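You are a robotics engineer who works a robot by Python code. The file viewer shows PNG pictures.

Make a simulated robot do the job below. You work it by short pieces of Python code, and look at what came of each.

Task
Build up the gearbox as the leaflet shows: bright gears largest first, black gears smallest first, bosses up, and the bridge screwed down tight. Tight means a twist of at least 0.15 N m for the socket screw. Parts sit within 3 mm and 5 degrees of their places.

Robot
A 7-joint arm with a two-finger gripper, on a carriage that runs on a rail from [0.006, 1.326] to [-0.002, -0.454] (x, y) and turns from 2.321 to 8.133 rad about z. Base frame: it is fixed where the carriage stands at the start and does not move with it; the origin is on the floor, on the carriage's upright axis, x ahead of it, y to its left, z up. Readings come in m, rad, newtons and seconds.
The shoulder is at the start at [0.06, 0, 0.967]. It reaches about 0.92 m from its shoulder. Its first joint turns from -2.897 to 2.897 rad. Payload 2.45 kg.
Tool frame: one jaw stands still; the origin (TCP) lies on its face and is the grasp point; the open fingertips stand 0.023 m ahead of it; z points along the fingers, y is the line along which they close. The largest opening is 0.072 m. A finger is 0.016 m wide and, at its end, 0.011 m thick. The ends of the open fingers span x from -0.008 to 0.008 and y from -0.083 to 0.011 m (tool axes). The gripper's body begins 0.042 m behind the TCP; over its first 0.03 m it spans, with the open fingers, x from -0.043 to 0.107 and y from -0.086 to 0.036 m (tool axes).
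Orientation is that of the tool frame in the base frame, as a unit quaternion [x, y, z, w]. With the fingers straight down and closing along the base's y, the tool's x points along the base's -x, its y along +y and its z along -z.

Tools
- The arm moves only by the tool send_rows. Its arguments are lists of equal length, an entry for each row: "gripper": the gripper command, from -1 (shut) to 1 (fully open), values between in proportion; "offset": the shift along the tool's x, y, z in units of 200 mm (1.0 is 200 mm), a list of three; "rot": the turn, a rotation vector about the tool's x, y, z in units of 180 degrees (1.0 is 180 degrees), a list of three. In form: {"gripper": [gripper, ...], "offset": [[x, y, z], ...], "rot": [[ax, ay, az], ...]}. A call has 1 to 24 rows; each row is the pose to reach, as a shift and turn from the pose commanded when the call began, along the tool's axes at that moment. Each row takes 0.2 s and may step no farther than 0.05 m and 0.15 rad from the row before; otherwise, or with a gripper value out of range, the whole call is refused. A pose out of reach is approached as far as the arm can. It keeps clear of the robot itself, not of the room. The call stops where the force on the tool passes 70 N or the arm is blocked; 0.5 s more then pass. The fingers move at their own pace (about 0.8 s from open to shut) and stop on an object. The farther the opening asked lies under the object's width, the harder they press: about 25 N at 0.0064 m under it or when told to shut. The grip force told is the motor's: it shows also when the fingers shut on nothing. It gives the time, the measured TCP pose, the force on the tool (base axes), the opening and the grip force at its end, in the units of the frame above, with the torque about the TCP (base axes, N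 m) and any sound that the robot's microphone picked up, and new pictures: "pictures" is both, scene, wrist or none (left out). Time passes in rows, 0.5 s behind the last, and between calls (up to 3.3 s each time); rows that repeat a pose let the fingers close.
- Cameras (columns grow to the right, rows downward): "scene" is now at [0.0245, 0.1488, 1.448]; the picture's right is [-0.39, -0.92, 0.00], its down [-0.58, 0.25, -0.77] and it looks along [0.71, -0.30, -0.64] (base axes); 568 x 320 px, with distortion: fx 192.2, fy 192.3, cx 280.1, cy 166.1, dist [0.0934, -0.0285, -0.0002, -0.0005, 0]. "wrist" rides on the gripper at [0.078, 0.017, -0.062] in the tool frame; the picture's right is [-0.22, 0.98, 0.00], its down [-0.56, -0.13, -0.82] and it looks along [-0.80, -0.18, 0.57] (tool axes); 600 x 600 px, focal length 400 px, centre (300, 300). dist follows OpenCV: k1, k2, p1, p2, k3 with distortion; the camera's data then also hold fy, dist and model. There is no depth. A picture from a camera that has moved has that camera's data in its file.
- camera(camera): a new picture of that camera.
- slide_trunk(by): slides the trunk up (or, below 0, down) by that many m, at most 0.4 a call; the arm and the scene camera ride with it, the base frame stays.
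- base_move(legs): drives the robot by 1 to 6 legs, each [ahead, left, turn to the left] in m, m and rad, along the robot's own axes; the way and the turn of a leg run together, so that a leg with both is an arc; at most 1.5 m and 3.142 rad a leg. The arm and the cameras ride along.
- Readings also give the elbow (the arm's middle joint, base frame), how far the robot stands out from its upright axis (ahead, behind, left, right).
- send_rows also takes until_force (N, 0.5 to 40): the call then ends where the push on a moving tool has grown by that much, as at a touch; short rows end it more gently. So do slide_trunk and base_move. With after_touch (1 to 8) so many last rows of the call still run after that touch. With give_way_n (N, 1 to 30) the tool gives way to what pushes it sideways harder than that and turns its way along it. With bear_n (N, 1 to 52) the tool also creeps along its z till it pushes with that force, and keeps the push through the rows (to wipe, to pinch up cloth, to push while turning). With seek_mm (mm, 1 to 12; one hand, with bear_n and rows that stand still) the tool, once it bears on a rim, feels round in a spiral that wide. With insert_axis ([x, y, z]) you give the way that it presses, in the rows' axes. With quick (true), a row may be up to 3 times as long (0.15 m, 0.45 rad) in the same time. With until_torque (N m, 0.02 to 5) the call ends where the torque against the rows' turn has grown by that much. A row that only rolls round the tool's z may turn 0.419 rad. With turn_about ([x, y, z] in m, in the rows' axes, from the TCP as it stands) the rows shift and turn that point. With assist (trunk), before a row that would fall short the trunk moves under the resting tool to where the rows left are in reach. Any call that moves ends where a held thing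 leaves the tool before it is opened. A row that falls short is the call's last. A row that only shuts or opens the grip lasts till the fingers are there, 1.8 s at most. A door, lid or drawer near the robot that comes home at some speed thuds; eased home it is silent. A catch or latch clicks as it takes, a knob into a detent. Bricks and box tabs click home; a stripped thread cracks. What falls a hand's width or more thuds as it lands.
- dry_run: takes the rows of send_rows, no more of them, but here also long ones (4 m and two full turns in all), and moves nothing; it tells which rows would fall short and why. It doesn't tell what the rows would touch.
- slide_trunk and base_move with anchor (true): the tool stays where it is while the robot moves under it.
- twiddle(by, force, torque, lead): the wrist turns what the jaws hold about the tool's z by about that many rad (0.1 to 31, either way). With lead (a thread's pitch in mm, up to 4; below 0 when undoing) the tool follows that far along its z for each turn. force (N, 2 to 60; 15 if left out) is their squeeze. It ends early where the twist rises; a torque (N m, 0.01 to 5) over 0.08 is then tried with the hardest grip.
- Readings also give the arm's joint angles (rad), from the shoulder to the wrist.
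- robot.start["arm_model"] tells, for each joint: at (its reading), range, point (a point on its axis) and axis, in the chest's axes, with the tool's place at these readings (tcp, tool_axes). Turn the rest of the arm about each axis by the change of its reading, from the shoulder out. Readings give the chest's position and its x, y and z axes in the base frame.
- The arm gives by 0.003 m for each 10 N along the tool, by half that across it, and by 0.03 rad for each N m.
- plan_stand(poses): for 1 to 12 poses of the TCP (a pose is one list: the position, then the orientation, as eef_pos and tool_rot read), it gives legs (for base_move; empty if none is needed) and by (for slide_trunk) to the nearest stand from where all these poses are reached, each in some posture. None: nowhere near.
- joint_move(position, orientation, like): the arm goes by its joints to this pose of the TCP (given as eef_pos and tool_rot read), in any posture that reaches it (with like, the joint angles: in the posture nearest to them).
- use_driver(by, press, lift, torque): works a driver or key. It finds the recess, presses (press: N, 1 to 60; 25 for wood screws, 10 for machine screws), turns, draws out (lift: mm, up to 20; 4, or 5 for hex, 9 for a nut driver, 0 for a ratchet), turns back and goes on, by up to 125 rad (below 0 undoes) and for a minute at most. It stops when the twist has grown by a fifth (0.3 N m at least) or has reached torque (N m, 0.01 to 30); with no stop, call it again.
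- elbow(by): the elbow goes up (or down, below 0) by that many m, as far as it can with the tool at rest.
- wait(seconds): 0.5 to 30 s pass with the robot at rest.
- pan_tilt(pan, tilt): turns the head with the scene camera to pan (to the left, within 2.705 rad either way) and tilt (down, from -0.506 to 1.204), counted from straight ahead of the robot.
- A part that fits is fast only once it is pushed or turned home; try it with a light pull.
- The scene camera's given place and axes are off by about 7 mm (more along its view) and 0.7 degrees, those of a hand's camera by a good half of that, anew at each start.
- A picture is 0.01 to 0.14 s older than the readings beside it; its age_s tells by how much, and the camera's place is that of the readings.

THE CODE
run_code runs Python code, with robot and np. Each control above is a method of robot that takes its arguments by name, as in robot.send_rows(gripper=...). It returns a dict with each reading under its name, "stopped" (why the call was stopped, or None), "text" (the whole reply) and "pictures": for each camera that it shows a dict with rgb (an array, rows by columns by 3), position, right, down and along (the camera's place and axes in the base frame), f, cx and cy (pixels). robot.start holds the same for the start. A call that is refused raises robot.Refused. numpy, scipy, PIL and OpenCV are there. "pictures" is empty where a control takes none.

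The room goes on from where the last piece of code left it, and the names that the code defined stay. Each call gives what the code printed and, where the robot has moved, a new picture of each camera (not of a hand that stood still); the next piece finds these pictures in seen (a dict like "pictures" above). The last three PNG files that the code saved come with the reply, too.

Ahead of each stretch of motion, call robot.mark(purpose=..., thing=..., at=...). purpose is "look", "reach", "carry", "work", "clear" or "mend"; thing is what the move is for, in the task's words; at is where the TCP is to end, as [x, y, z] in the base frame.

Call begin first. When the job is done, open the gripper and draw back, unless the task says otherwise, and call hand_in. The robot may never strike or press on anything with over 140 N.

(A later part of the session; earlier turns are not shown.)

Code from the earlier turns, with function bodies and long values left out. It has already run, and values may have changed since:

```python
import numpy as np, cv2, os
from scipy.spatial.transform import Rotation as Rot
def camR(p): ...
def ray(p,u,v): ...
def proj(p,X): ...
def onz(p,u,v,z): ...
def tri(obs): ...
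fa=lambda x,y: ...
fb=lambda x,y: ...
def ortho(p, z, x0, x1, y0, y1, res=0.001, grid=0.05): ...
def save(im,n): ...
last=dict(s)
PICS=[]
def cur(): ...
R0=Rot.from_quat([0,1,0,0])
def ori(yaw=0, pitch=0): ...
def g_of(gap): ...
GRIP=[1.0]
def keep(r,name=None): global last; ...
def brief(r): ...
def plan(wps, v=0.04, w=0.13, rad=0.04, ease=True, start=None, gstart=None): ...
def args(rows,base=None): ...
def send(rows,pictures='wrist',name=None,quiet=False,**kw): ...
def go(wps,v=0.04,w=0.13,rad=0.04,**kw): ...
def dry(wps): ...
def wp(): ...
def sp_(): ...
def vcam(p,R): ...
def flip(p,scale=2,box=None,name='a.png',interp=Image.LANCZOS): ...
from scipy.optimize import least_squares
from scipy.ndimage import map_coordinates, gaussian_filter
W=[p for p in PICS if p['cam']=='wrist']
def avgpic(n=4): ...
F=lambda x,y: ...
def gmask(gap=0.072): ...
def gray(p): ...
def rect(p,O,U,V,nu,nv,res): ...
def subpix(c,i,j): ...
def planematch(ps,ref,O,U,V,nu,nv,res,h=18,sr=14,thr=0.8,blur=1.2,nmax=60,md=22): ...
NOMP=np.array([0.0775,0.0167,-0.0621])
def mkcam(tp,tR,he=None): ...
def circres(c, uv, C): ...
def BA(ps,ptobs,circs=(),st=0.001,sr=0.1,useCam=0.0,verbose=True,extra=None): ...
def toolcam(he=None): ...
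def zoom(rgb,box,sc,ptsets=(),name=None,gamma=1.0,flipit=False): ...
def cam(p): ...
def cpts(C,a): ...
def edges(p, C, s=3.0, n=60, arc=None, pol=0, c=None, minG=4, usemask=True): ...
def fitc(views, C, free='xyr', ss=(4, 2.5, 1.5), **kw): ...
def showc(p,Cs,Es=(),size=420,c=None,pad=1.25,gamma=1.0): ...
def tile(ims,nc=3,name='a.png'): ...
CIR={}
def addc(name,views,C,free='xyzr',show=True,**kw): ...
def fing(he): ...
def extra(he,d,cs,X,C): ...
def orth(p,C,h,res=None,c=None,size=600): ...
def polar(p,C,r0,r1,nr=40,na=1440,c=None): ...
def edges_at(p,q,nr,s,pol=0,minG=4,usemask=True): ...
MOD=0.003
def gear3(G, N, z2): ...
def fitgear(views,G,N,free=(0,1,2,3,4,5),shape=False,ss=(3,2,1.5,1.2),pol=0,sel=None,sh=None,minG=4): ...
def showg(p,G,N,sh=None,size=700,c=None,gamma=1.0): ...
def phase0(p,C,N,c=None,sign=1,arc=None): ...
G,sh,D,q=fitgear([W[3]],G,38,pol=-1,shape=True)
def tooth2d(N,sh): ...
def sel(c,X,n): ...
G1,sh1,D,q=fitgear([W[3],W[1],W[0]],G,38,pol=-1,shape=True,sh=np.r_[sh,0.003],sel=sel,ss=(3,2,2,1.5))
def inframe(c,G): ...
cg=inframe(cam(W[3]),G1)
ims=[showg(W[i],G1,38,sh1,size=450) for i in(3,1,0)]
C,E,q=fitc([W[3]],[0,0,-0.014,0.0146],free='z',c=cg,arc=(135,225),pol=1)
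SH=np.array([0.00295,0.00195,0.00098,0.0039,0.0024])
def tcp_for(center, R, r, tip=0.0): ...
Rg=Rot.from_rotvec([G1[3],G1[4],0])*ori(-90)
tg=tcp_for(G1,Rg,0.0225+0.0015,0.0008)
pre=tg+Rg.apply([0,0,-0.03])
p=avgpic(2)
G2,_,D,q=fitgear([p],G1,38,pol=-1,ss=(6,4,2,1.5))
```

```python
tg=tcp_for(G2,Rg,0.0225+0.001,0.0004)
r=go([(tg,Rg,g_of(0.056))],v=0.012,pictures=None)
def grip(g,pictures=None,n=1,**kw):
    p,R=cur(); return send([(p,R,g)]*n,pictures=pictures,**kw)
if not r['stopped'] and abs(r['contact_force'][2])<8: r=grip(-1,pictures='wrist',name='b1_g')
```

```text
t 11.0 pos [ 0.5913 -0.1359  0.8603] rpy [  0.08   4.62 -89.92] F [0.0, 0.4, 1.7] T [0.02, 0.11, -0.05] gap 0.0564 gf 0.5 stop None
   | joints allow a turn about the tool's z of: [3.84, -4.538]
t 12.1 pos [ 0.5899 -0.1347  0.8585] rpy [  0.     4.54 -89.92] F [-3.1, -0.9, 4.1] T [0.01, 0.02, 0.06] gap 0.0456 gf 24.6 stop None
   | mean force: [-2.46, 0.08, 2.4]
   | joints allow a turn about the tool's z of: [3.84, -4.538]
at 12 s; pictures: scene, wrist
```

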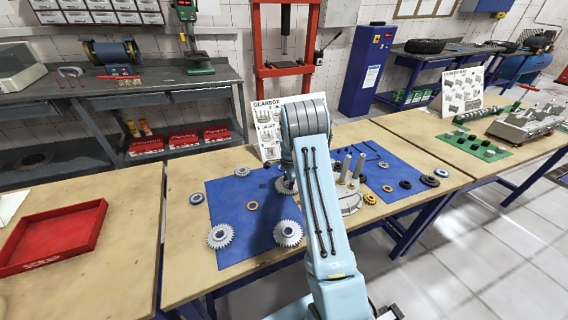

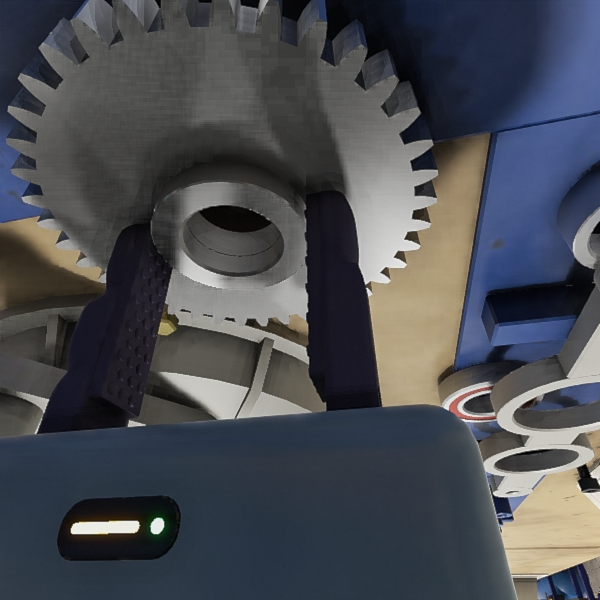

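```python
# pose filter: commanded steps + noisy readings
EST=dict(p=np.array([0.5907,-0.1353,0.8590]),R=Rot.from_quat(last['tool_rot']),P=0.0004**2,PR=np.radians(0.07)**2)
def cur(): return EST['p'].copy(),EST['R']
def meanF(r): return np.array(r['mean force'] if 'mean force' in r else r['contact_force'],float)
def update(r,tp=None,tR=None,reset=False):
    m=np.array(r['eef_pos'],float); mR=Rot.from_quat(r['tool_rot']); Rm=0.00065**2
    w=r.get('pictures',{}).get('wrist')
    if w is not None: m=0.6*m+0.4*(w['position']-mR.apply(NOMP)); Rm=0.0005**2
    Ft=mR.inv().apply(meanF(r)); Ft=np.sign(Ft)*np.maximum(abs(Ft)-0.7,0); defl=mR.apply(Ft*[0.00015,0.00015,0.0003])
    m=m-defl
    if tp is None: tp,tR=EST['p'],EST['R']
    dp=np.linalg.norm(tp-EST['p']); da=(EST['R'].inv()*tR).magnitude()
    P=EST['P']+(0.00008+0.002*dp+0.0006*da)**2; PR=EST['PR']+(np.radians(0.03)+0.01*dp+0.002*da)**2
    if reset or r['stopped'] or np.linalg.norm(m-tp)>0.003: P=1;PR=1
    k=P/(P+Rm); kr=PR/(PR+np.radians(0.1)**2)
    EST.update(p=tp+k*(m-tp),R=Rot.from_rotvec(kr*(mR*tR.inv()).as_rotvec())*tR,P=P*(1-k),PR=PR*(1-kr))
    EST['true']=EST['p']+defl
def send(rows,pictures='wrist',name=None,quiet=False,**kw):
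    nch=int(np.ceil(len(rows)/24)); sz=int(np.ceil(len(rows)/nch))
    for i in range(0,len(rows),sz):
        ch=rows[i:i+sz]; lastc=i+sz>=len(rows)
        a=args(ch,None if i==0 else (rows[i-1][0],rows[i-1][1]))
        if lastc and pictures: a['pictures']=pictures
        n0=len(PICS); r=keep(robot.send_rows(**a,**kw),name); GRIP[0]=ch[-1][2]
        update(r,ch[-1][0],ch[-1][1],reset=any(k in kw for k in('bear_n','give_way_n','seek_mm')))
        for p in PICS[n0:]: p['tp_raw']=p['tp']; p['tp']=EST['true'].copy(); p['tq']=EST['R'].as_quat()
        if r['stopped']: break
    if not quiet: brief(r)
    return r
def brief(r):
    p,R=np.array(r['eef_pos']),Rot.from_quat(r['tool_rot'])
    e=(R*R0.inv()).as_euler('xyz',degrees=True)
    print('t',r['time_s'],'pos',p,'est',EST['p'],'rpy',e.round(2),'F',r['contact_force'],'T',r['torque'],'gap',r['finger_gap'],'gf',r['grip_force'],'stop',r['stopped'])
    std={'time_s','eef_pos','tool_rot','contact_force','torque','finger_gap','grip_force','joint angles','elbow','trunk travel left (down, up)','robot x, y, heading','stands out','chest position','chest axes','head pan, tilt',"joints allow a turn about the tool's z of"}
    for l in r['text'].split('\n'):
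        if l.split(':')[0] not in std: print('   |',l)
def handcam(): return mkcam(np.zeros(3),R0)   # hand frame: tool upright, x_h=-x_tool, y_h=y_tool, z_h=-z_tool
p=avgpic(2); hc=handcam()
Rh=R0*Rot.from_quat(p['tq']).inv(); H=np.r_[Rh.apply(G2[:3]-p['tp']),0,0,G2[5]+np.pi/2]; H[:3]=[0,-0.0228,-0.023]
H,_,D,q=fitgear([(p,hc)],H,38,pol=-1,ss=(8,5,3,2)); print(H,np.degrees(H[3:]),q)
C,E,q=fitc([p],[H[0],H[1],H[2]+0.008,0.0149],c=hc,free='xyr',ss=(5,3,2)); print(C,q)
tile([showg(p,H,38,c=hc),showc(p,[C],E,c=hc,size=700,pad=1.8)],2)
```

```text
[ 0.0001 -0.0225 -0.0242  0.0006 -0.0029  1.5118] [ 0.0343 -0.1671 86.6194] (199, 0.2)
[ 0.0001 -0.0225 -0.0162  0.0151] (58, 0.15)
at 12 s; pictures: a.png
```

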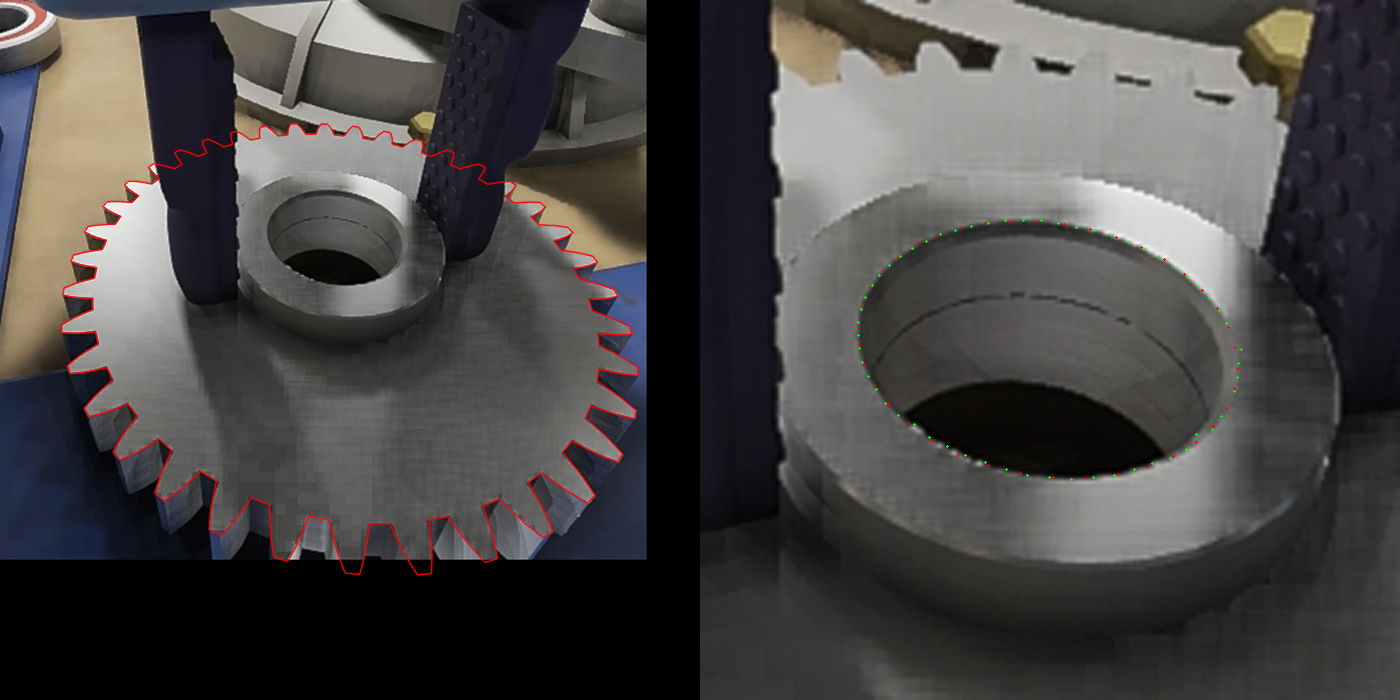

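```python
OUT=np.array([0.4687,-0.2568]); INP=np.array([0.4684,-0.3346]); ZTOP=1.008; ZW=0.874
def hand2base(R): return R*R0.inv()
def tcp_over(xy,R,H,z): 
    o=hand2base(R).apply([H[0],H[1],H[2]]); return np.array([xy[0]-o[0],xy[1]-o[1],z])
Rp=ori(-90); hv=tcp_over(OUT,Rp,H,ZTOP+0.036+0.005)
robot.mark(purpose='carry',thing='largest bright gear',at=[*hv[:2],0.97])
p0,_=cur()
r=go([(p0+[0.002,0.003,0.03],None),(np.r_[p0[:2]+[0.002,0.003],1.075],Rp),(hv+[0,0,0.022],Rp),(hv,Rp)],v=0.035,rad=0.03,name='b1_h')
p=avgpic(2)
H,_,D,q=fitgear([(p,hc)],H,38,pol=-1,ss=(5,3,2)); print(H,np.degrees(H[3:]),q)
```

```text
t 15.4 pos [ 0.4915 -0.2558  1.0488] est [ 0.4916 -0.2567  1.0505] rpy [ -0.08  -0.24 -90.16] F [0.1, 0.5, -8.4] T [0.02, -0.22, 0.0] gap 0.0456 gf 25.2 stop None
[ 0.0001 -0.0224 -0.0242  0.0003 -0.0013  1.5126] [ 0.0197 -0.0733 86.6642] (187, 0.22)
at 15 s; pictures: scene, wrist
```

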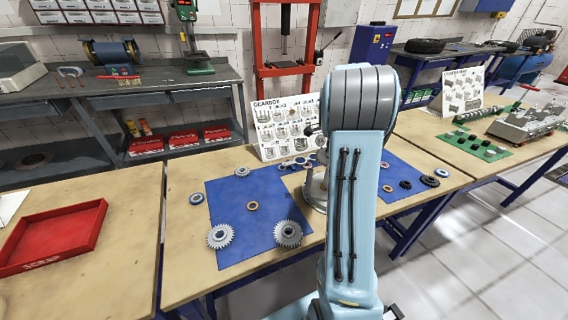

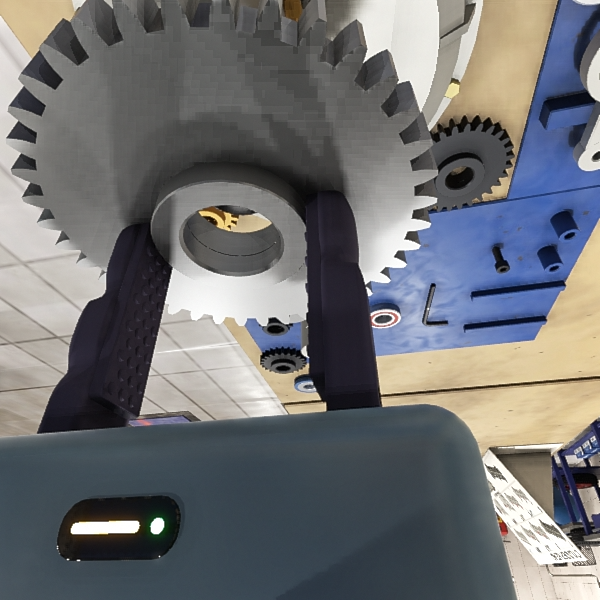

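```python
p0,_=cur(); xy=tcp_over(OUT,Rp,H,0)[:2]
rows=plan([(np.r_[xy,p0[2]-0.004],Rp),(np.r_[xy,0.9705],Rp)],v=0.005,ease=False); print(len(rows))
r=send(rows+[rows[-1]]*1,until_force=7,name='b1_in')
```

```text
16
t 18.0 pos [ 0.4908 -0.2583  1.0115] est [ 0.4911 -0.2583  1.0143] rpy [ -0.24  -0.24 -90.16] F [-2.2, -0.1, -9.2] T [0.0, -0.22, 0.01] gap 0.0456 gf 25.2 stop stopped in row 9: the force on the tool changed by as much as was asked; the commanded pose now lies on the row's line, as far along as the tool got
   | stopped in row 9: the force on the tool changed by as much as was asked; the commanded pose now lies on the row's line, as far along as the tool got
at 18 s; pictures: scene, wrist
```

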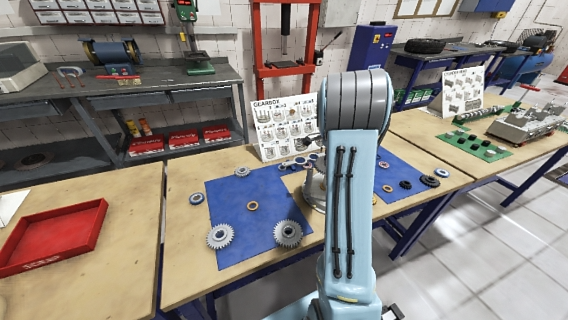

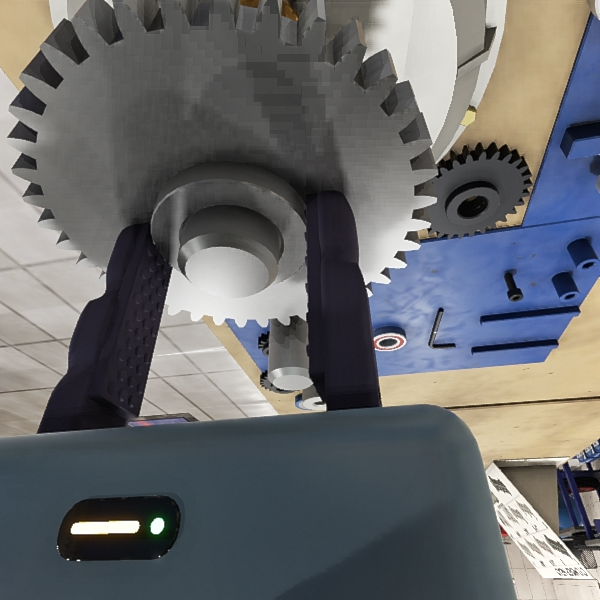

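```python
p=avgpic(2)
H2,_,D,q=fitgear([(p,hc)],H,38,pol=-1,ss=(5,3,2)); print(H2,np.degrees(H2[3:]),q)
C,E,q=fitc([p],[0,-0.0225,-0.0035,0.0115],c=hc,free='xyz',ss=(8,5,3,2),minG=2); print(C,q)
C2,E2,q=fitc([p],[0.078,-0.0225,-0.0035,0.0086],c=hc,free='xyz',ss=(5,3,2),minG=2); print(C2,q)
tile([showc(p,[C],E,c=hc,size=600,pad=1.8),showc(p,[C2],E2,c=hc,size=600,pad=1.8)],2)
```

```text
[ 0.0002 -0.0225 -0.0243  0.0002 -0.0127  1.5149] [ 0.0135 -0.727  86.7984] (182, 0.19)
[ 0.0007 -0.0231 -0.0056  0.0115] (53, 0.18)
[ 0.0809 -0.0237 -0.0067  0.0086] (43, 0.13)
at 18 s; pictures: a.png
```

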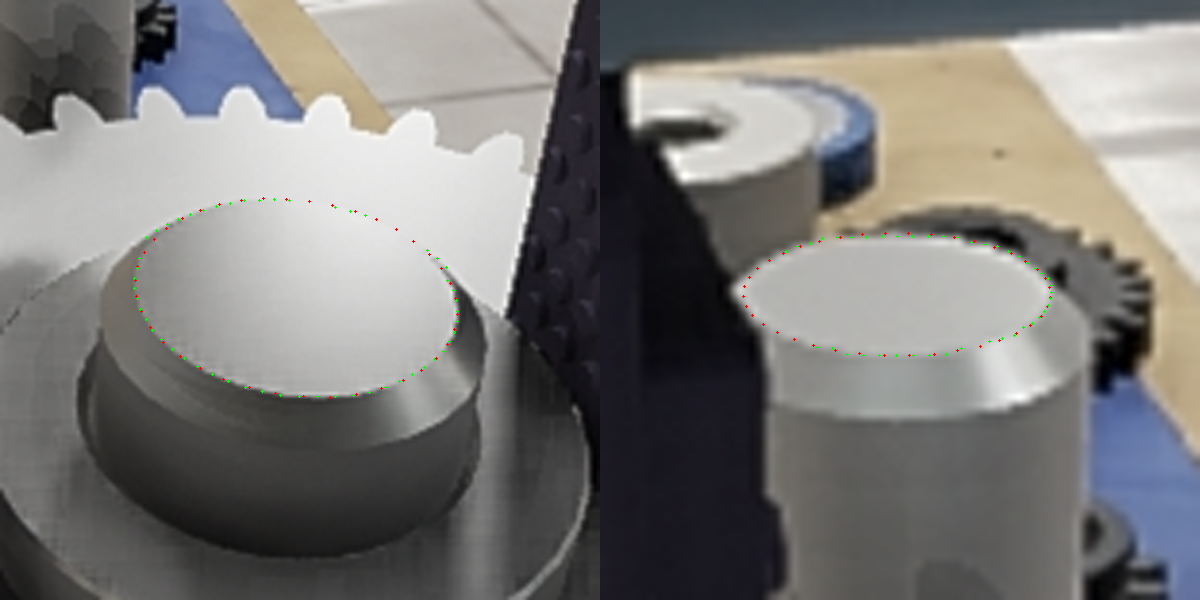

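```python
p0,Rc=cur(); dxy=hand2base(Rp).apply([0.0004,-0.0009,0])
rows=plan([(p0+dxy+[0,0,-0.004],Rp),(p0+dxy+[0,0,-0.044],Rp)],v=0.005,ease=False); print(len(rows))
r=send(rows+[rows[-1]]*2,until_force=12,name='b1_in2')
```

```text
9
t 20.6 pos [ 0.493  -0.2565  0.9682] est [ 0.4925 -0.2565  0.9705] rpy [  0.16   0.32 -90.08] F [0.3, -1.9, -8.5] T [-0.12, -0.21, 0.07] gap 0.0456 gf 25.0 stop None
   | mean force: [0.72, -2.19, -8.96]
at 21 s; pictures: scene, wrist
```

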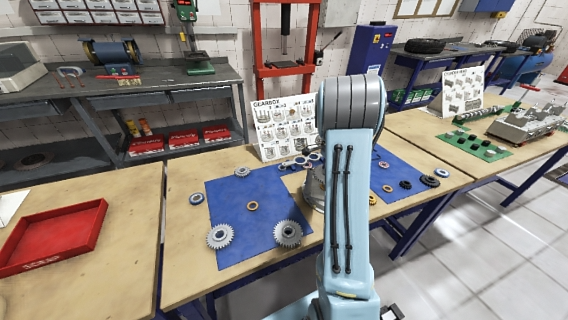

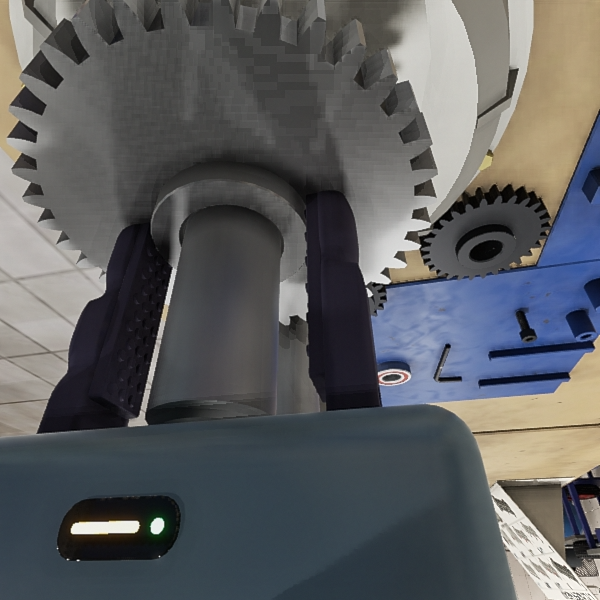

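```python
robot.mark(purpose='clear',thing='largest bright gear',at=[0.494,-0.257,1.05])
p0,_=cur()
r=send([(p0+Rp.apply([0,0,0]),Rp,g_of(0.05)),(p0+Rp.apply([0,0.001,0]),Rp,g_of(0.054)),(p0+Rp.apply([0,0.002,0]),Rp,g_of(0.054))],name='b1_rel')
```

```text
t 21.4 pos [ 0.4921 -0.257   0.967 ] est [ 0.4926 -0.2574  0.9672] rpy [  0.    -0.16 -90.16] F [0.0, 0.5, 0.5] T [-0.03, -0.02, 0.01] gap 0.0537 gf 0.0 stop None
at 21 s; pictures: scene, wrist
```

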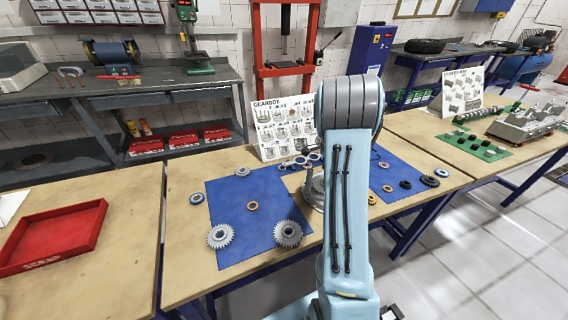

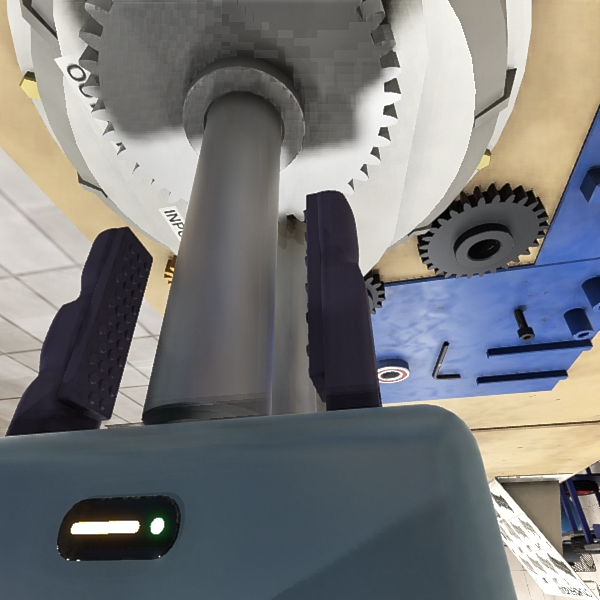

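```python
LOAD=[0.0]
_meanF=meanF
def meanF(r): return np.array(r['mean force'] if 'mean force' in r else r['contact_force'],float)+[0,0,LOAD[0]]
p=avgpic(2); pB1=p
G=np.r_[OUT,0.886,0,0,0]; G[5]=H[5]-np.pi/2
def selnot(c,X,n): 
    uv=proj(c,X); return ~((uv[:,0]>150)&(uv[:,0]<310)&(uv[:,1]>100))
GB1,_,D,q=fitgear([p],G,38,free=(0,1,2,5),ss=(5,3,2,1.5),sel=selnot,minG=2); print(GB1,np.degrees(GB1[3:]),q, np.degrees(G[5]))
ims=[showg(p,GB1,38,size=600)]
# black gears
W=[p for p in PICS if p['cam']=='wrist' and p['name']]; print([(i,p['name']) for i,p in enumerate(W)])
for k,xy in dict(k1=(875,855),k3=(1087,848),gold=(515,945)).items(): print(k,onz(cam(W[0]),*F(*xy),0.843))
ims.append(orth(W[0],[0.385,-0.61,0.836],0.045)); ims.append(orth(W[0],[0.355,-0.72,0.836],0.06)); ims.append(orth(W[1],[0.485,-0.46,0.836],0.05))
tile([(255*(i/255.)**0.6).astype(np.uint8) for i in ims],2)
```

```text
[ 0.469  -0.2584  0.8839  0.      0.     -0.0808] [ 0.      0.     -4.6319] (124, 0.18) -3.3357767481391414
[(0, 'start'), (1, 'way1'), (2, 'leaf1'), (3, 'b1_a'), (4, 'b1_b'), (5, 'b1_g'), (6, 'b1_h'), (7, 'b1_in'), (8, 'b1_in2'), (9, 'b1_rel')]
k1 [ 0.3797 -0.6146  0.843 ]
k3 [ 0.3582 -0.7317  0.843 ]
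gold [ 0.3698 -0.4135  0.843 ]
at 21 s; pictures: a.png
```

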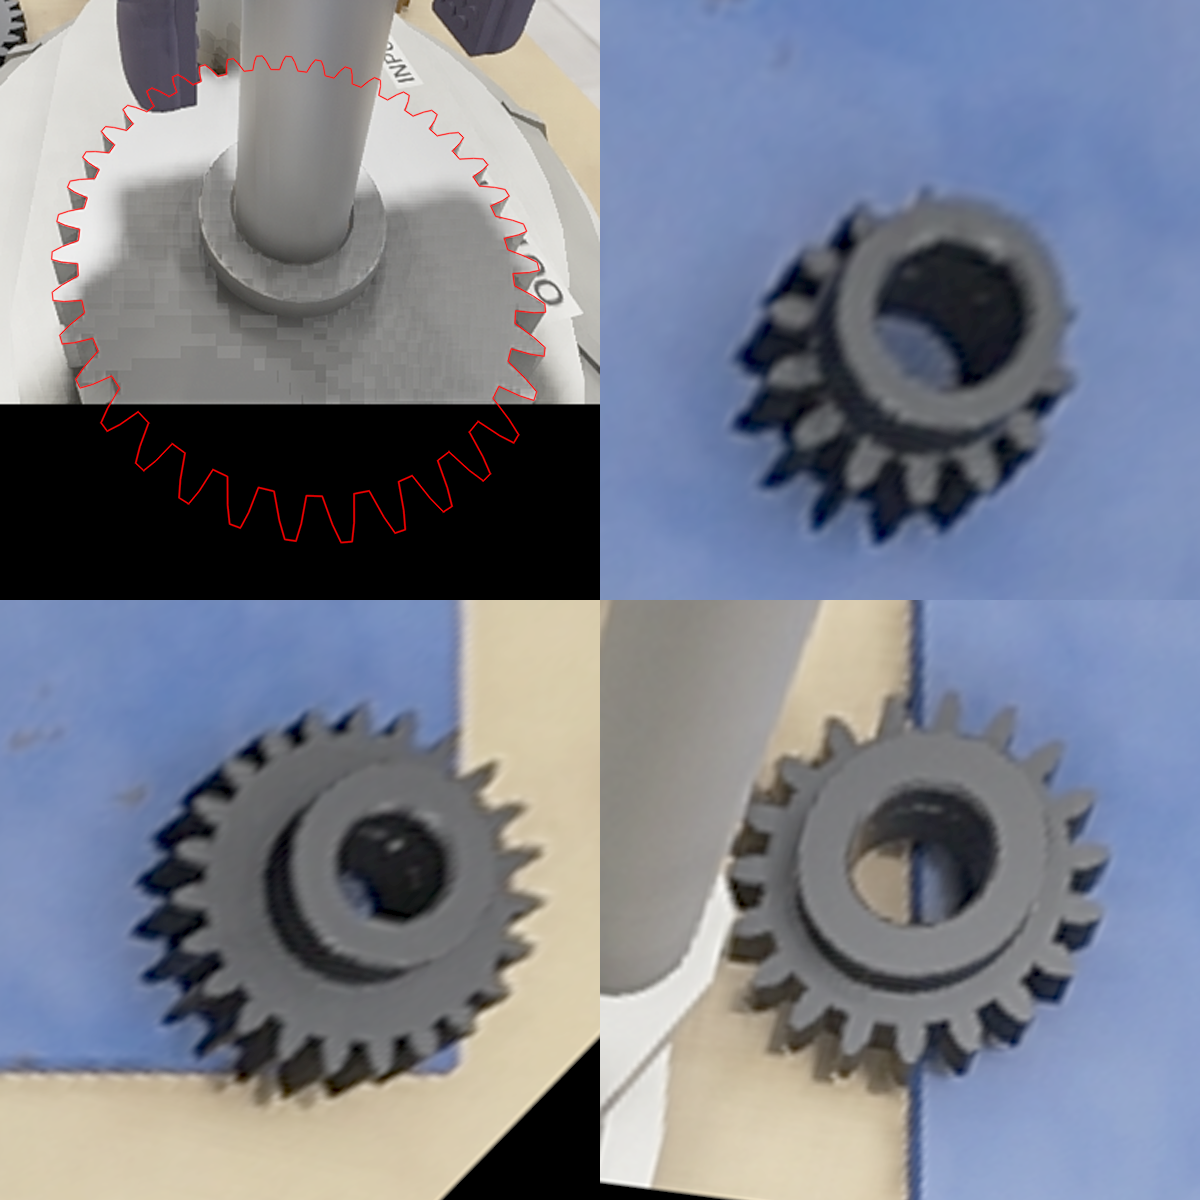

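```python
Hh,_,D,q=fitgear([(W[8],hc)],H,38,pol=-1,ss=(5,3,2),sel=selnot); print(Hh,np.degrees(Hh[3:]),q)
C,E,q=fitc([W[0]],[0.3797,-0.6146,0.843,0.0115],pol=1); print(C,q)
K1=np.r_[C[:2],0.836]; Rk=ori(0); rb=0.016
pre=tcp_for(K1,Rk,rb+0.002,0.035)
robot.mark(purpose='reach',thing='smallest black gear',at=tcp_for(K1,Rk,rb).tolist())
p0,_=cur()
r=go([(np.r_[p0[:2],1.075],Rp,g_of(0.054)),((0.40,-0.50,1.06),ori(-15),g_of(0.048)),(pre+[0,0,0.05],Rk,g_of(0.046)),(pre,Rk,g_of(0.046))],v=0.042,rad=0.035,name='k1_pre')
p=avgpic(2)
C,E,q=fitc([p],[C[0],C[1],0.844,0.012],ss=(8,4,2),pol=1); print(C,q)
save(showc(p,[C],E,size=700,pad=3,gamma=0.5),'a.png')
```

```text
[ 0.0002 -0.0225 -0.0242  0.0006 -0.0127  1.5151] [ 0.0368 -0.7272 86.81  ] (136, 0.23)
[ 0.3782 -0.6137  0.843   0.0112] (60, 0.19)
t 25.7 pos [ 0.38   -0.595   0.8951] est [ 0.3796 -0.595   0.8949] rpy [0.   0.   0.46] F [-0.3, 0.1, 0.0] T [-0.01, 0.02, -0.02] gap 0.0459 gf 0.1 stop None
[ 0.3777 -0.6139  0.844   0.0111] (60, 0.09)
at 26 s; pictures: scene, wrist, a.png
```

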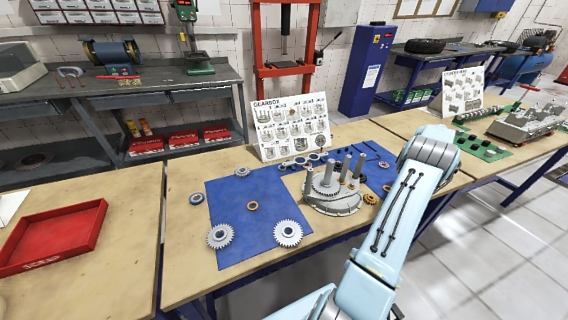

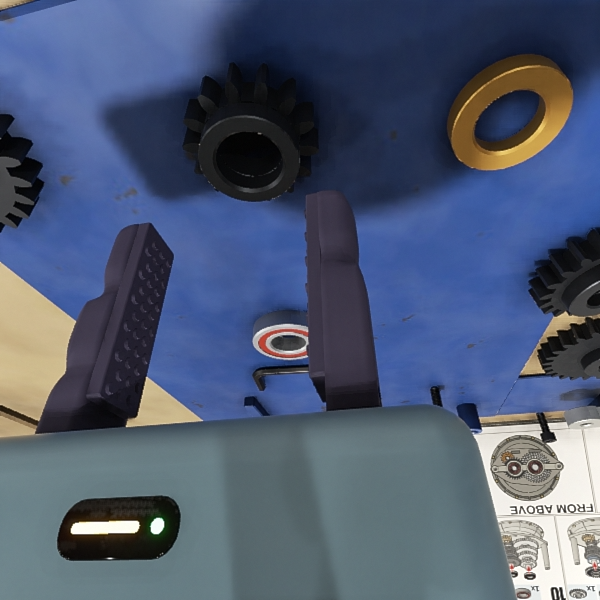

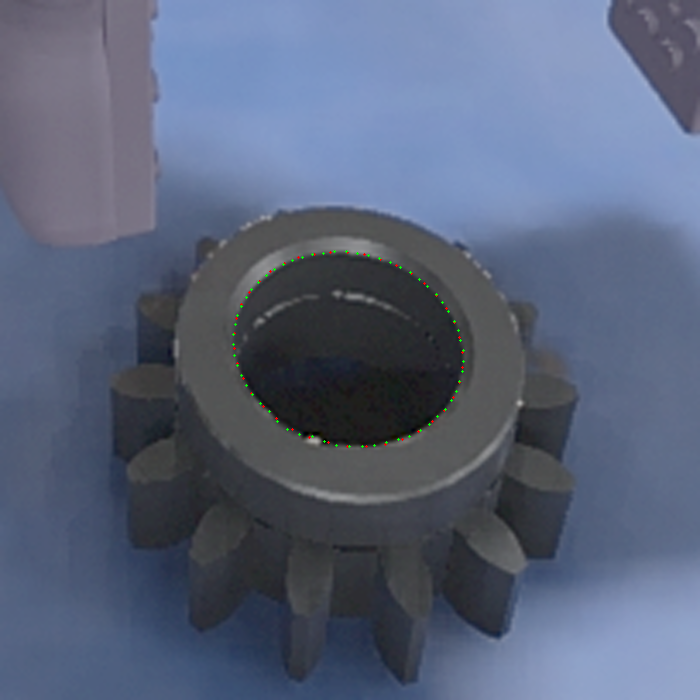

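```python
def setg(p,gam=0.5):
    im=255*(p['rgb']/255.)**gam; p['_g']=np.stack([gaussian_filter(im[...,k].astype(np.float32),0.6) for k in range(3)]); return p
p=setg(avgpic(6)); pK1=p
Cb,E,q=fitc([p,W[0]],[0.3777,-0.6139,0.8445,0.017],free='xyzr',ss=(4,2,1.5),minG=2); print(Cb,q)
ims=[showc(p,[Cb],E[:1],size=600,pad=1.6,gamma=0.5)]
def selboss(rb,hb=0.008,G=None,extra=None):
    def f(c,X,n):
        # drop points hidden behind the boss
        ctr=X.mean(0); ok=np.ones(len(X),bool); dd=c['position']-X
        for h in np.linspace(0.001,hb,5):
            Y=X+dd*(h/dd[:,2])[:,None]; ok&=np.linalg.norm(Y[:,:2]-ctr[:2],axis=1)>rb+0.0007
        if extra is not None: ok&=extra(c,X,n)
        return ok
    return f
def scanphase(p,G,N,c=None,sh=None,sel=None,pol=0):
    c=c or cam(p); G=np.array(G,float); best=[]
    if '_g' not in p: setg(p,1.0)
    P,T,_=tooth2d(N,SH if sh is None else sh); m=gmask(p['gap'])
    for ph in np.linspace(0,2*np.pi/N,40,endpoint=False):
        G[5]=ph; X=gear3(G,N,P); a=proj(c,gear3(G,N,P-0.0005j*T)); b=proj(c,gear3(G,N,P+0.0005j*T))
        ok=(a.min(1)>2)&(a.max(1)<597); ok[ok]&=m[a[ok,1].astype(int),a[ok,0].astype(int)]>0
        if sel is not None: ok&=sel(c,X,None)
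        dd=np.stack([map_coordinates(p['_g'][k],[a[ok,1],a[ok,0]],order=1)-map_coordinates(p['_g'][k],[b[ok,1],b[ok,0]],order=1) for k in range(3)])
        best.append((np.sqrt(np.abs(dd).mean(0)).mean() if pol==0 else (np.sign(dd.mean(0))*np.sqrt(abs(dd.mean(0)))).mean()*pol,ph))
    best.sort(reverse=True); return best[0][1]
SH14=np.array([0.0018,0.0019,0.0008,0.0037,0.0024])
G=np.r_[Cb[:2],Cb[2]-0.008,0,0,0]; G[5]=scanphase(p,G,14,sh=SH14,sel=selboss(Cb[3]))
GK1,shk,D,q=fitgear([p],G,14,free=(0,1,5),sh=SH14,shape=True,ss=(3,2,1.5),sel=selboss(Cb[3]),minG=2); print(GK1,np.degrees(GK1[3:]),shk*1000,q)
ims.append(showg(p,GK1,14,shk,size=600,gamma=0.5)); tile(ims,2)
```

```text
[ 0.3794 -0.6147  0.842   0.0172] (120, 0.24)
[ 0.3797 -0.6148  0.834   0.      0.      0.4353] [ 0.      0.     24.9427] [ 2.6116  2.077   1.0358 -4.9067  3.0033] (59, 0.16)
at 26 s; pictures: a.png
```

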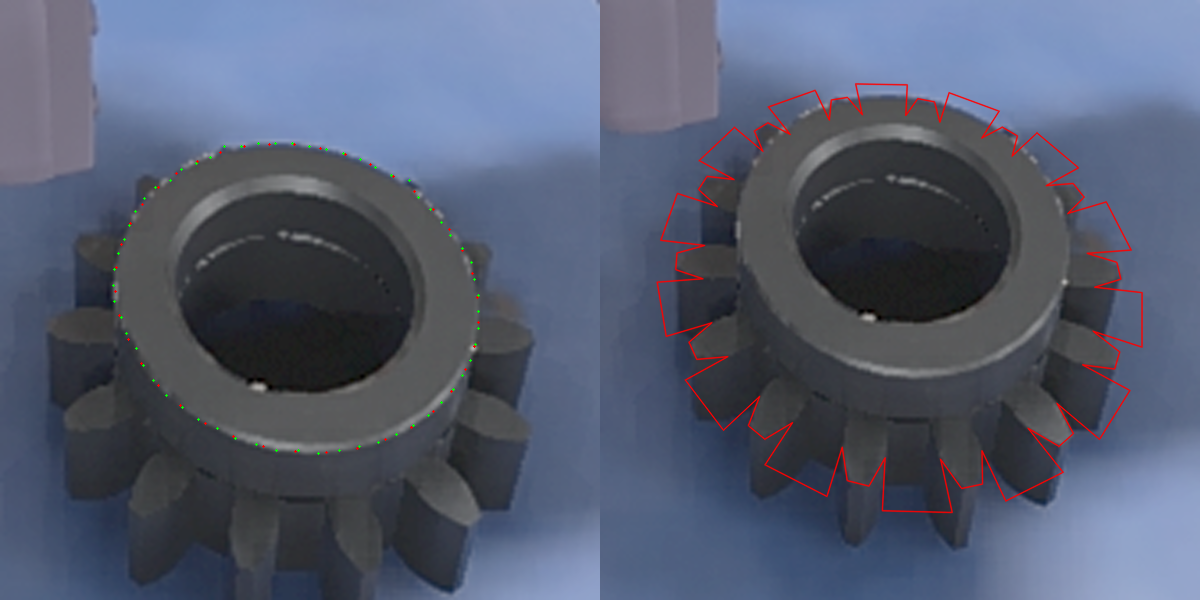

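```python
SH=np.array([0.0029,0.0021,0.00105,0.0035,0.003]); SH14=np.array([0.0018,0.00205,0.001,0.0037,0.003])
K1=np.array([0.3792,-0.6146]); rb=0.0172
tg=tcp_for([*K1,0.8375],Rk,rb+0.001)
r=go([(tg+[0,0.001,0.012],Rk,g_of(0.044)),(tg,Rk,g_of(0.043))],v=0.012,rad=0.005,pictures=None)
if not r['stopped'] and abs(r['contact_force'][2])<8: r=grip(-1,pictures='wrist',name='k1_g')
p=setg(avgpic(6))
H=np.array([0.0,-0.017,-0.025,0,0,GK1[5]])
H,_,D,q=fitgear([(p,hc)],H,14,free=(0,1,2,5),sh=SH14,ss=(6,4,2,1.5),sel=selboss(rb),minG=2); print(H,np.degrees(H[3:]),q)
C,E,q=fitc([p],[H[0],H[1],H[2]+0.008,rb],c=hc,free='xyr',ss=(5,3,2),minG=2); print(C,q)
tile([showg(p,H,14,SH14,c=hc,gamma=0.5),showc(p,[C],E,c=hc,size=700,pad=1.5,gamma=0.5)],2)
```

```text
t 27.2 pos [ 0.3795 -0.5951  0.8607] est [ 0.3793 -0.596   0.8606] rpy [ 0.    0.   -0.11] F [0.3, 1.5, -0.2] T [-0.01, 0.05, 0.04] gap 0.0436 gf 0.0 stop None
t 27.7 pos [ 0.3794 -0.5958  0.8599] est [ 0.3791 -0.5958  0.8604] rpy [-0.11 -0.   -0.11] F [-0.3, -1.5, 0.8] T [-0.06, 0.03, -0.02] gap 0.0333 gf 24.6 stop None
   | mean force: [0.03, 0.08, 0.23]
[ 0.0001 -0.0171 -0.026   0.      0.      0.4341] [ 0.      0.     24.8737] (32, 0.35)
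[-0.0002 -0.0171 -0.018   0.0172] (36, 0.1)
at 28 s; pictures: scene, wrist, a.png
```

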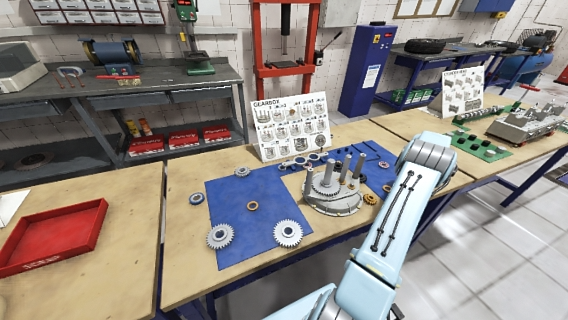

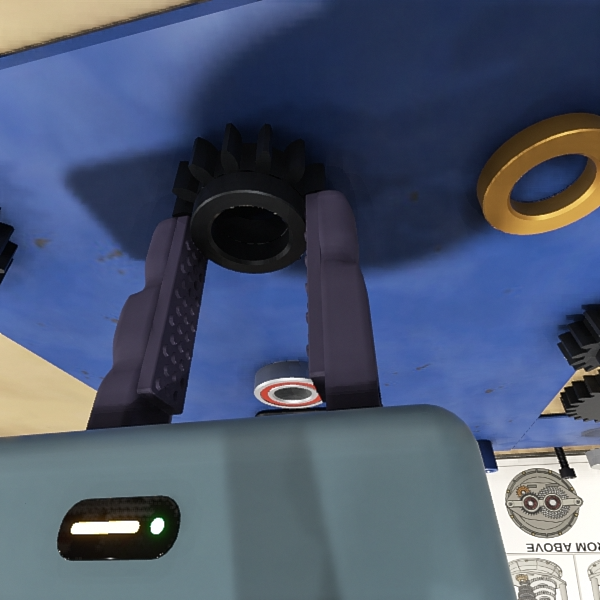

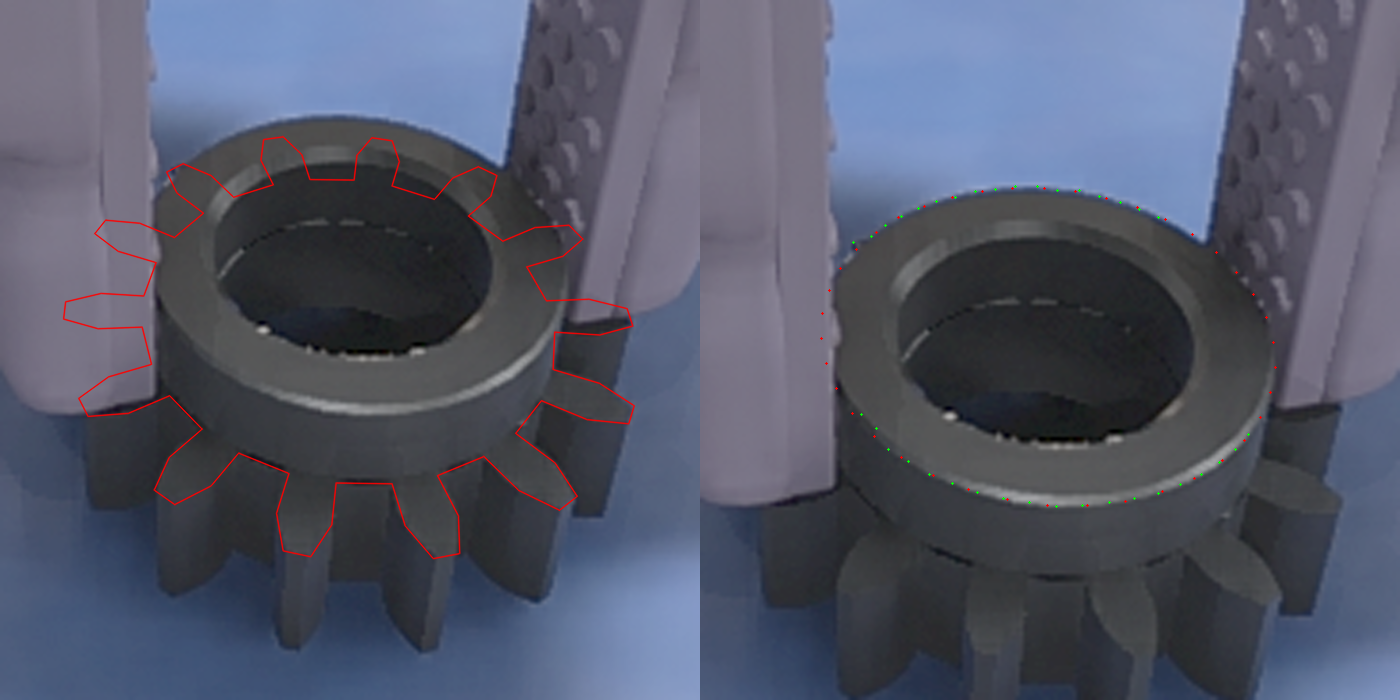

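```python
def meshphase(th1,N1,c1,N2,c2):
    ph=np.arctan2(c2[1]-c1[1],c2[0]-c1[0]); u1=(th1-ph)*N1/(2*np.pi)
    return ph+np.pi+(0.5-u1)*2*np.pi/N2
def wrapN(a,N): return (a+np.pi/N)%(2*np.pi/N)-np.pi/N
def yawof(R): return (R*R0.inv()).as_euler('xyz')[2]
yaw=np.degrees(wrapN(meshphase(GB1[5],38,OUT,14,INP)-H[5],14)); print(yaw)
Rp=ori(yaw); HK=H.copy(); hv=tcp_over(INP,Rp,H,1.052)
robot.mark(purpose='carry',thing='smallest black gear',at=[*hv[:2],0.97])
p0,_=cur(); LOAD[0]=1.0
r=go([(p0+[0,0,0.05],None),((0.40,-0.52,1.075),Rp),(hv+[0,0,0.025],Rp),(hv,Rp)],v=0.042,rad=0.04,name='k1_h')
p=setg(avgpic(6))
zoom(p['rgb'],(120,0,480,300),3.5,name='a.png',gamma=0.6,flipit=True);
```

```text
-0.2648395553806046
t 30.7 pos [ 0.4695 -0.3178  1.0538] est [ 0.4688 -0.3179  1.0526] rpy [ 0.11  0.   -0.11] F [-0.9, 0.9, -1.6] T [-0.02, 0.03, -0.01] gap 0.0333 gf 24.9 stop None
at 31 s; pictures: scene, wrist, a.png
```

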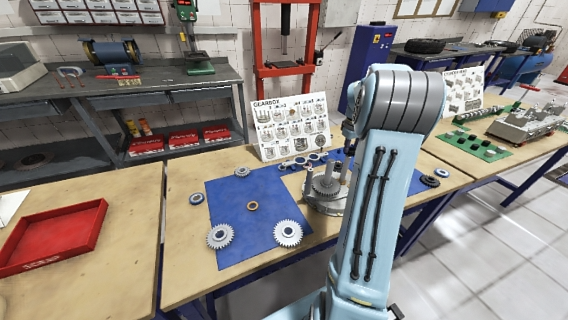

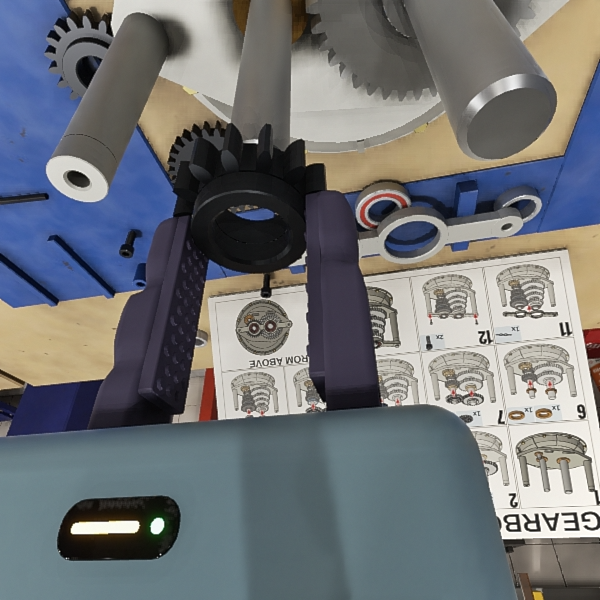

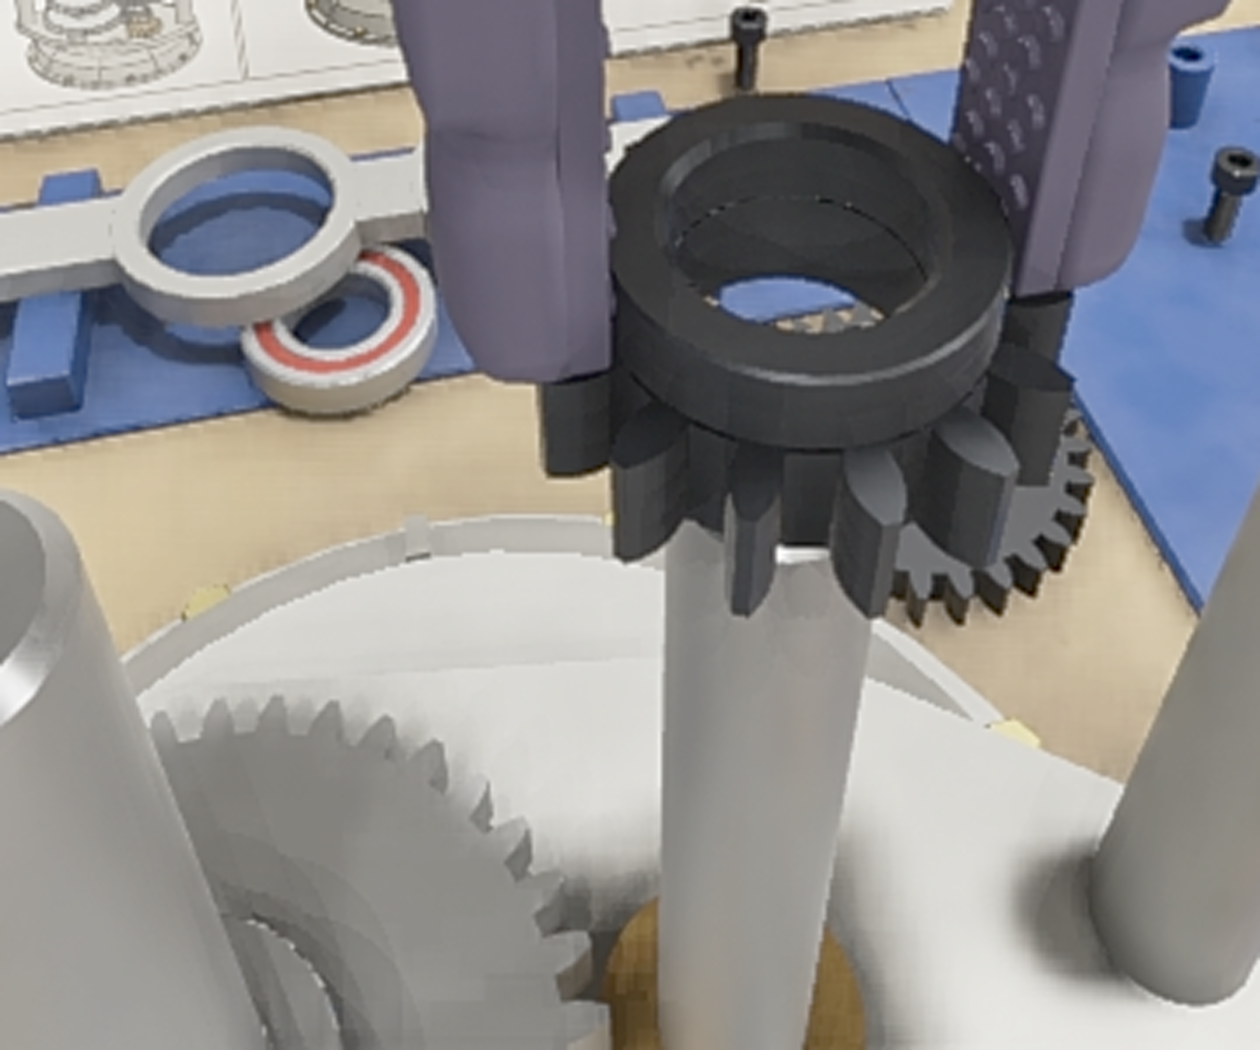

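```python
W=[p for p in PICS if p['cam']=='wrist' and p['name']]; print([(i,p['name']) for i,p in enumerate(W)])
for p in W: p.pop('_g',None)
ims=[]
def addv(name,views,show=True,**kw):
    C,ob=CIR[name]
    for i,k in views.items():
        D,E,q=fitc([(W[i],k)],C,'xy',**{**dict(ss=(7,4,2)),**kw})
        D,E,q=fitc([(W[i],k)],D,'xyz',**{**kw,**dict(ss=(2,1.5))})
        print(name,i,((D-C)*1000).round(1),q); ob[i]=E[0]
        if show: ims.append(showc(W[i],[D],E,size=230,gamma=0.7))
addv('outtop',{7:{},12:{}},minG=2)
addv('intop',{7:{}},minG=2)
C,E,q=fitc([W[1]],[0.4678,-0.4068,0.992,0.011],'xyr',pol=-1); CIR['rpost']=(C,{1:E[0]})
addv('rpost',{12:{}},pol=-1)
addv('brbig',{4:{},5:{},12:{}},pol=1)
addv('bearS',{6:{},7:{},8:{},9:{},10:{},11:{}},pol=1,ss=(3,2))
X=tri([(cam(W[1]),*F(389,783)),(cam(W[3]),*F(398,660))])[0];print(X)
addc('bearL',{1:dict(arc=(-90,140)),12:dict(arc=(-60,150)),3:dict(arc=(60,180))},[*X,0.0215],ss=(2,1.5),pol=1,show=False)
for i,e in CIR['bearL'][1].items(): ims.append(showc(W[i],[CIR['bearL'][0]],[e],size=230))
tile(ims,6)
```

```text
[(0, 'start'), (1, 'way1'), (2, 'leaf1'), (3, 'b1_a'), (4, 'b1_b'), (5, 'b1_g'), (6, 'b1_h'), (7, 'b1_in'), (8, 'b1_in2'), (9, 'b1_rel'), (10, 'k1_pre'), (11, 'k1_g'), (12, 'k1_h')]
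outtop 7 [-0.9 -2.  -1.5  0. ] (53, 0.14)
outtop 12 [ 0.5  0.5 -1.9  0. ] (52, 0.16)
intop 7 [-0.9 -2.7 -1.5  0. ] (42, 0.15)
rpost 12 [ 0.1  0.  -1.6  0. ] (60, 0.14)
brbig 4 [ 1.4 -2.5 -1.6  0. ] (51, 0.17)
brbig 5 [-2.4  8.9  1.9  0. ] (30, 0.08)
brbig 12 [ 1.1  0.2 -2.1  0. ] (60, 0.15)
bearS 6 [-0.6 -5.  -1.8  0. ] (37, 0.05)
bearS 7 [-0.2 -6.9 -2.9  0. ] (39, 0.12)
bearS 8 [0.5 4.6 1.2 0. ] (38, 0.11)
bearS 9 [-0.9 -3.3 -2.7  0. ] (37, 0.12)
bearS 10 [-1.5 -0.4  0.9  0. ] (39, 0.09)
bearS 11 [-1.5  0.3 -0.1  0. ] (41, 0.17)
[ 0.6617 -0.2816  0.8326]
bearL [ 0.6649 -0.2808  0.8315  0.0225] (147, 0.28)
at 31 s; pictures: a.png
```

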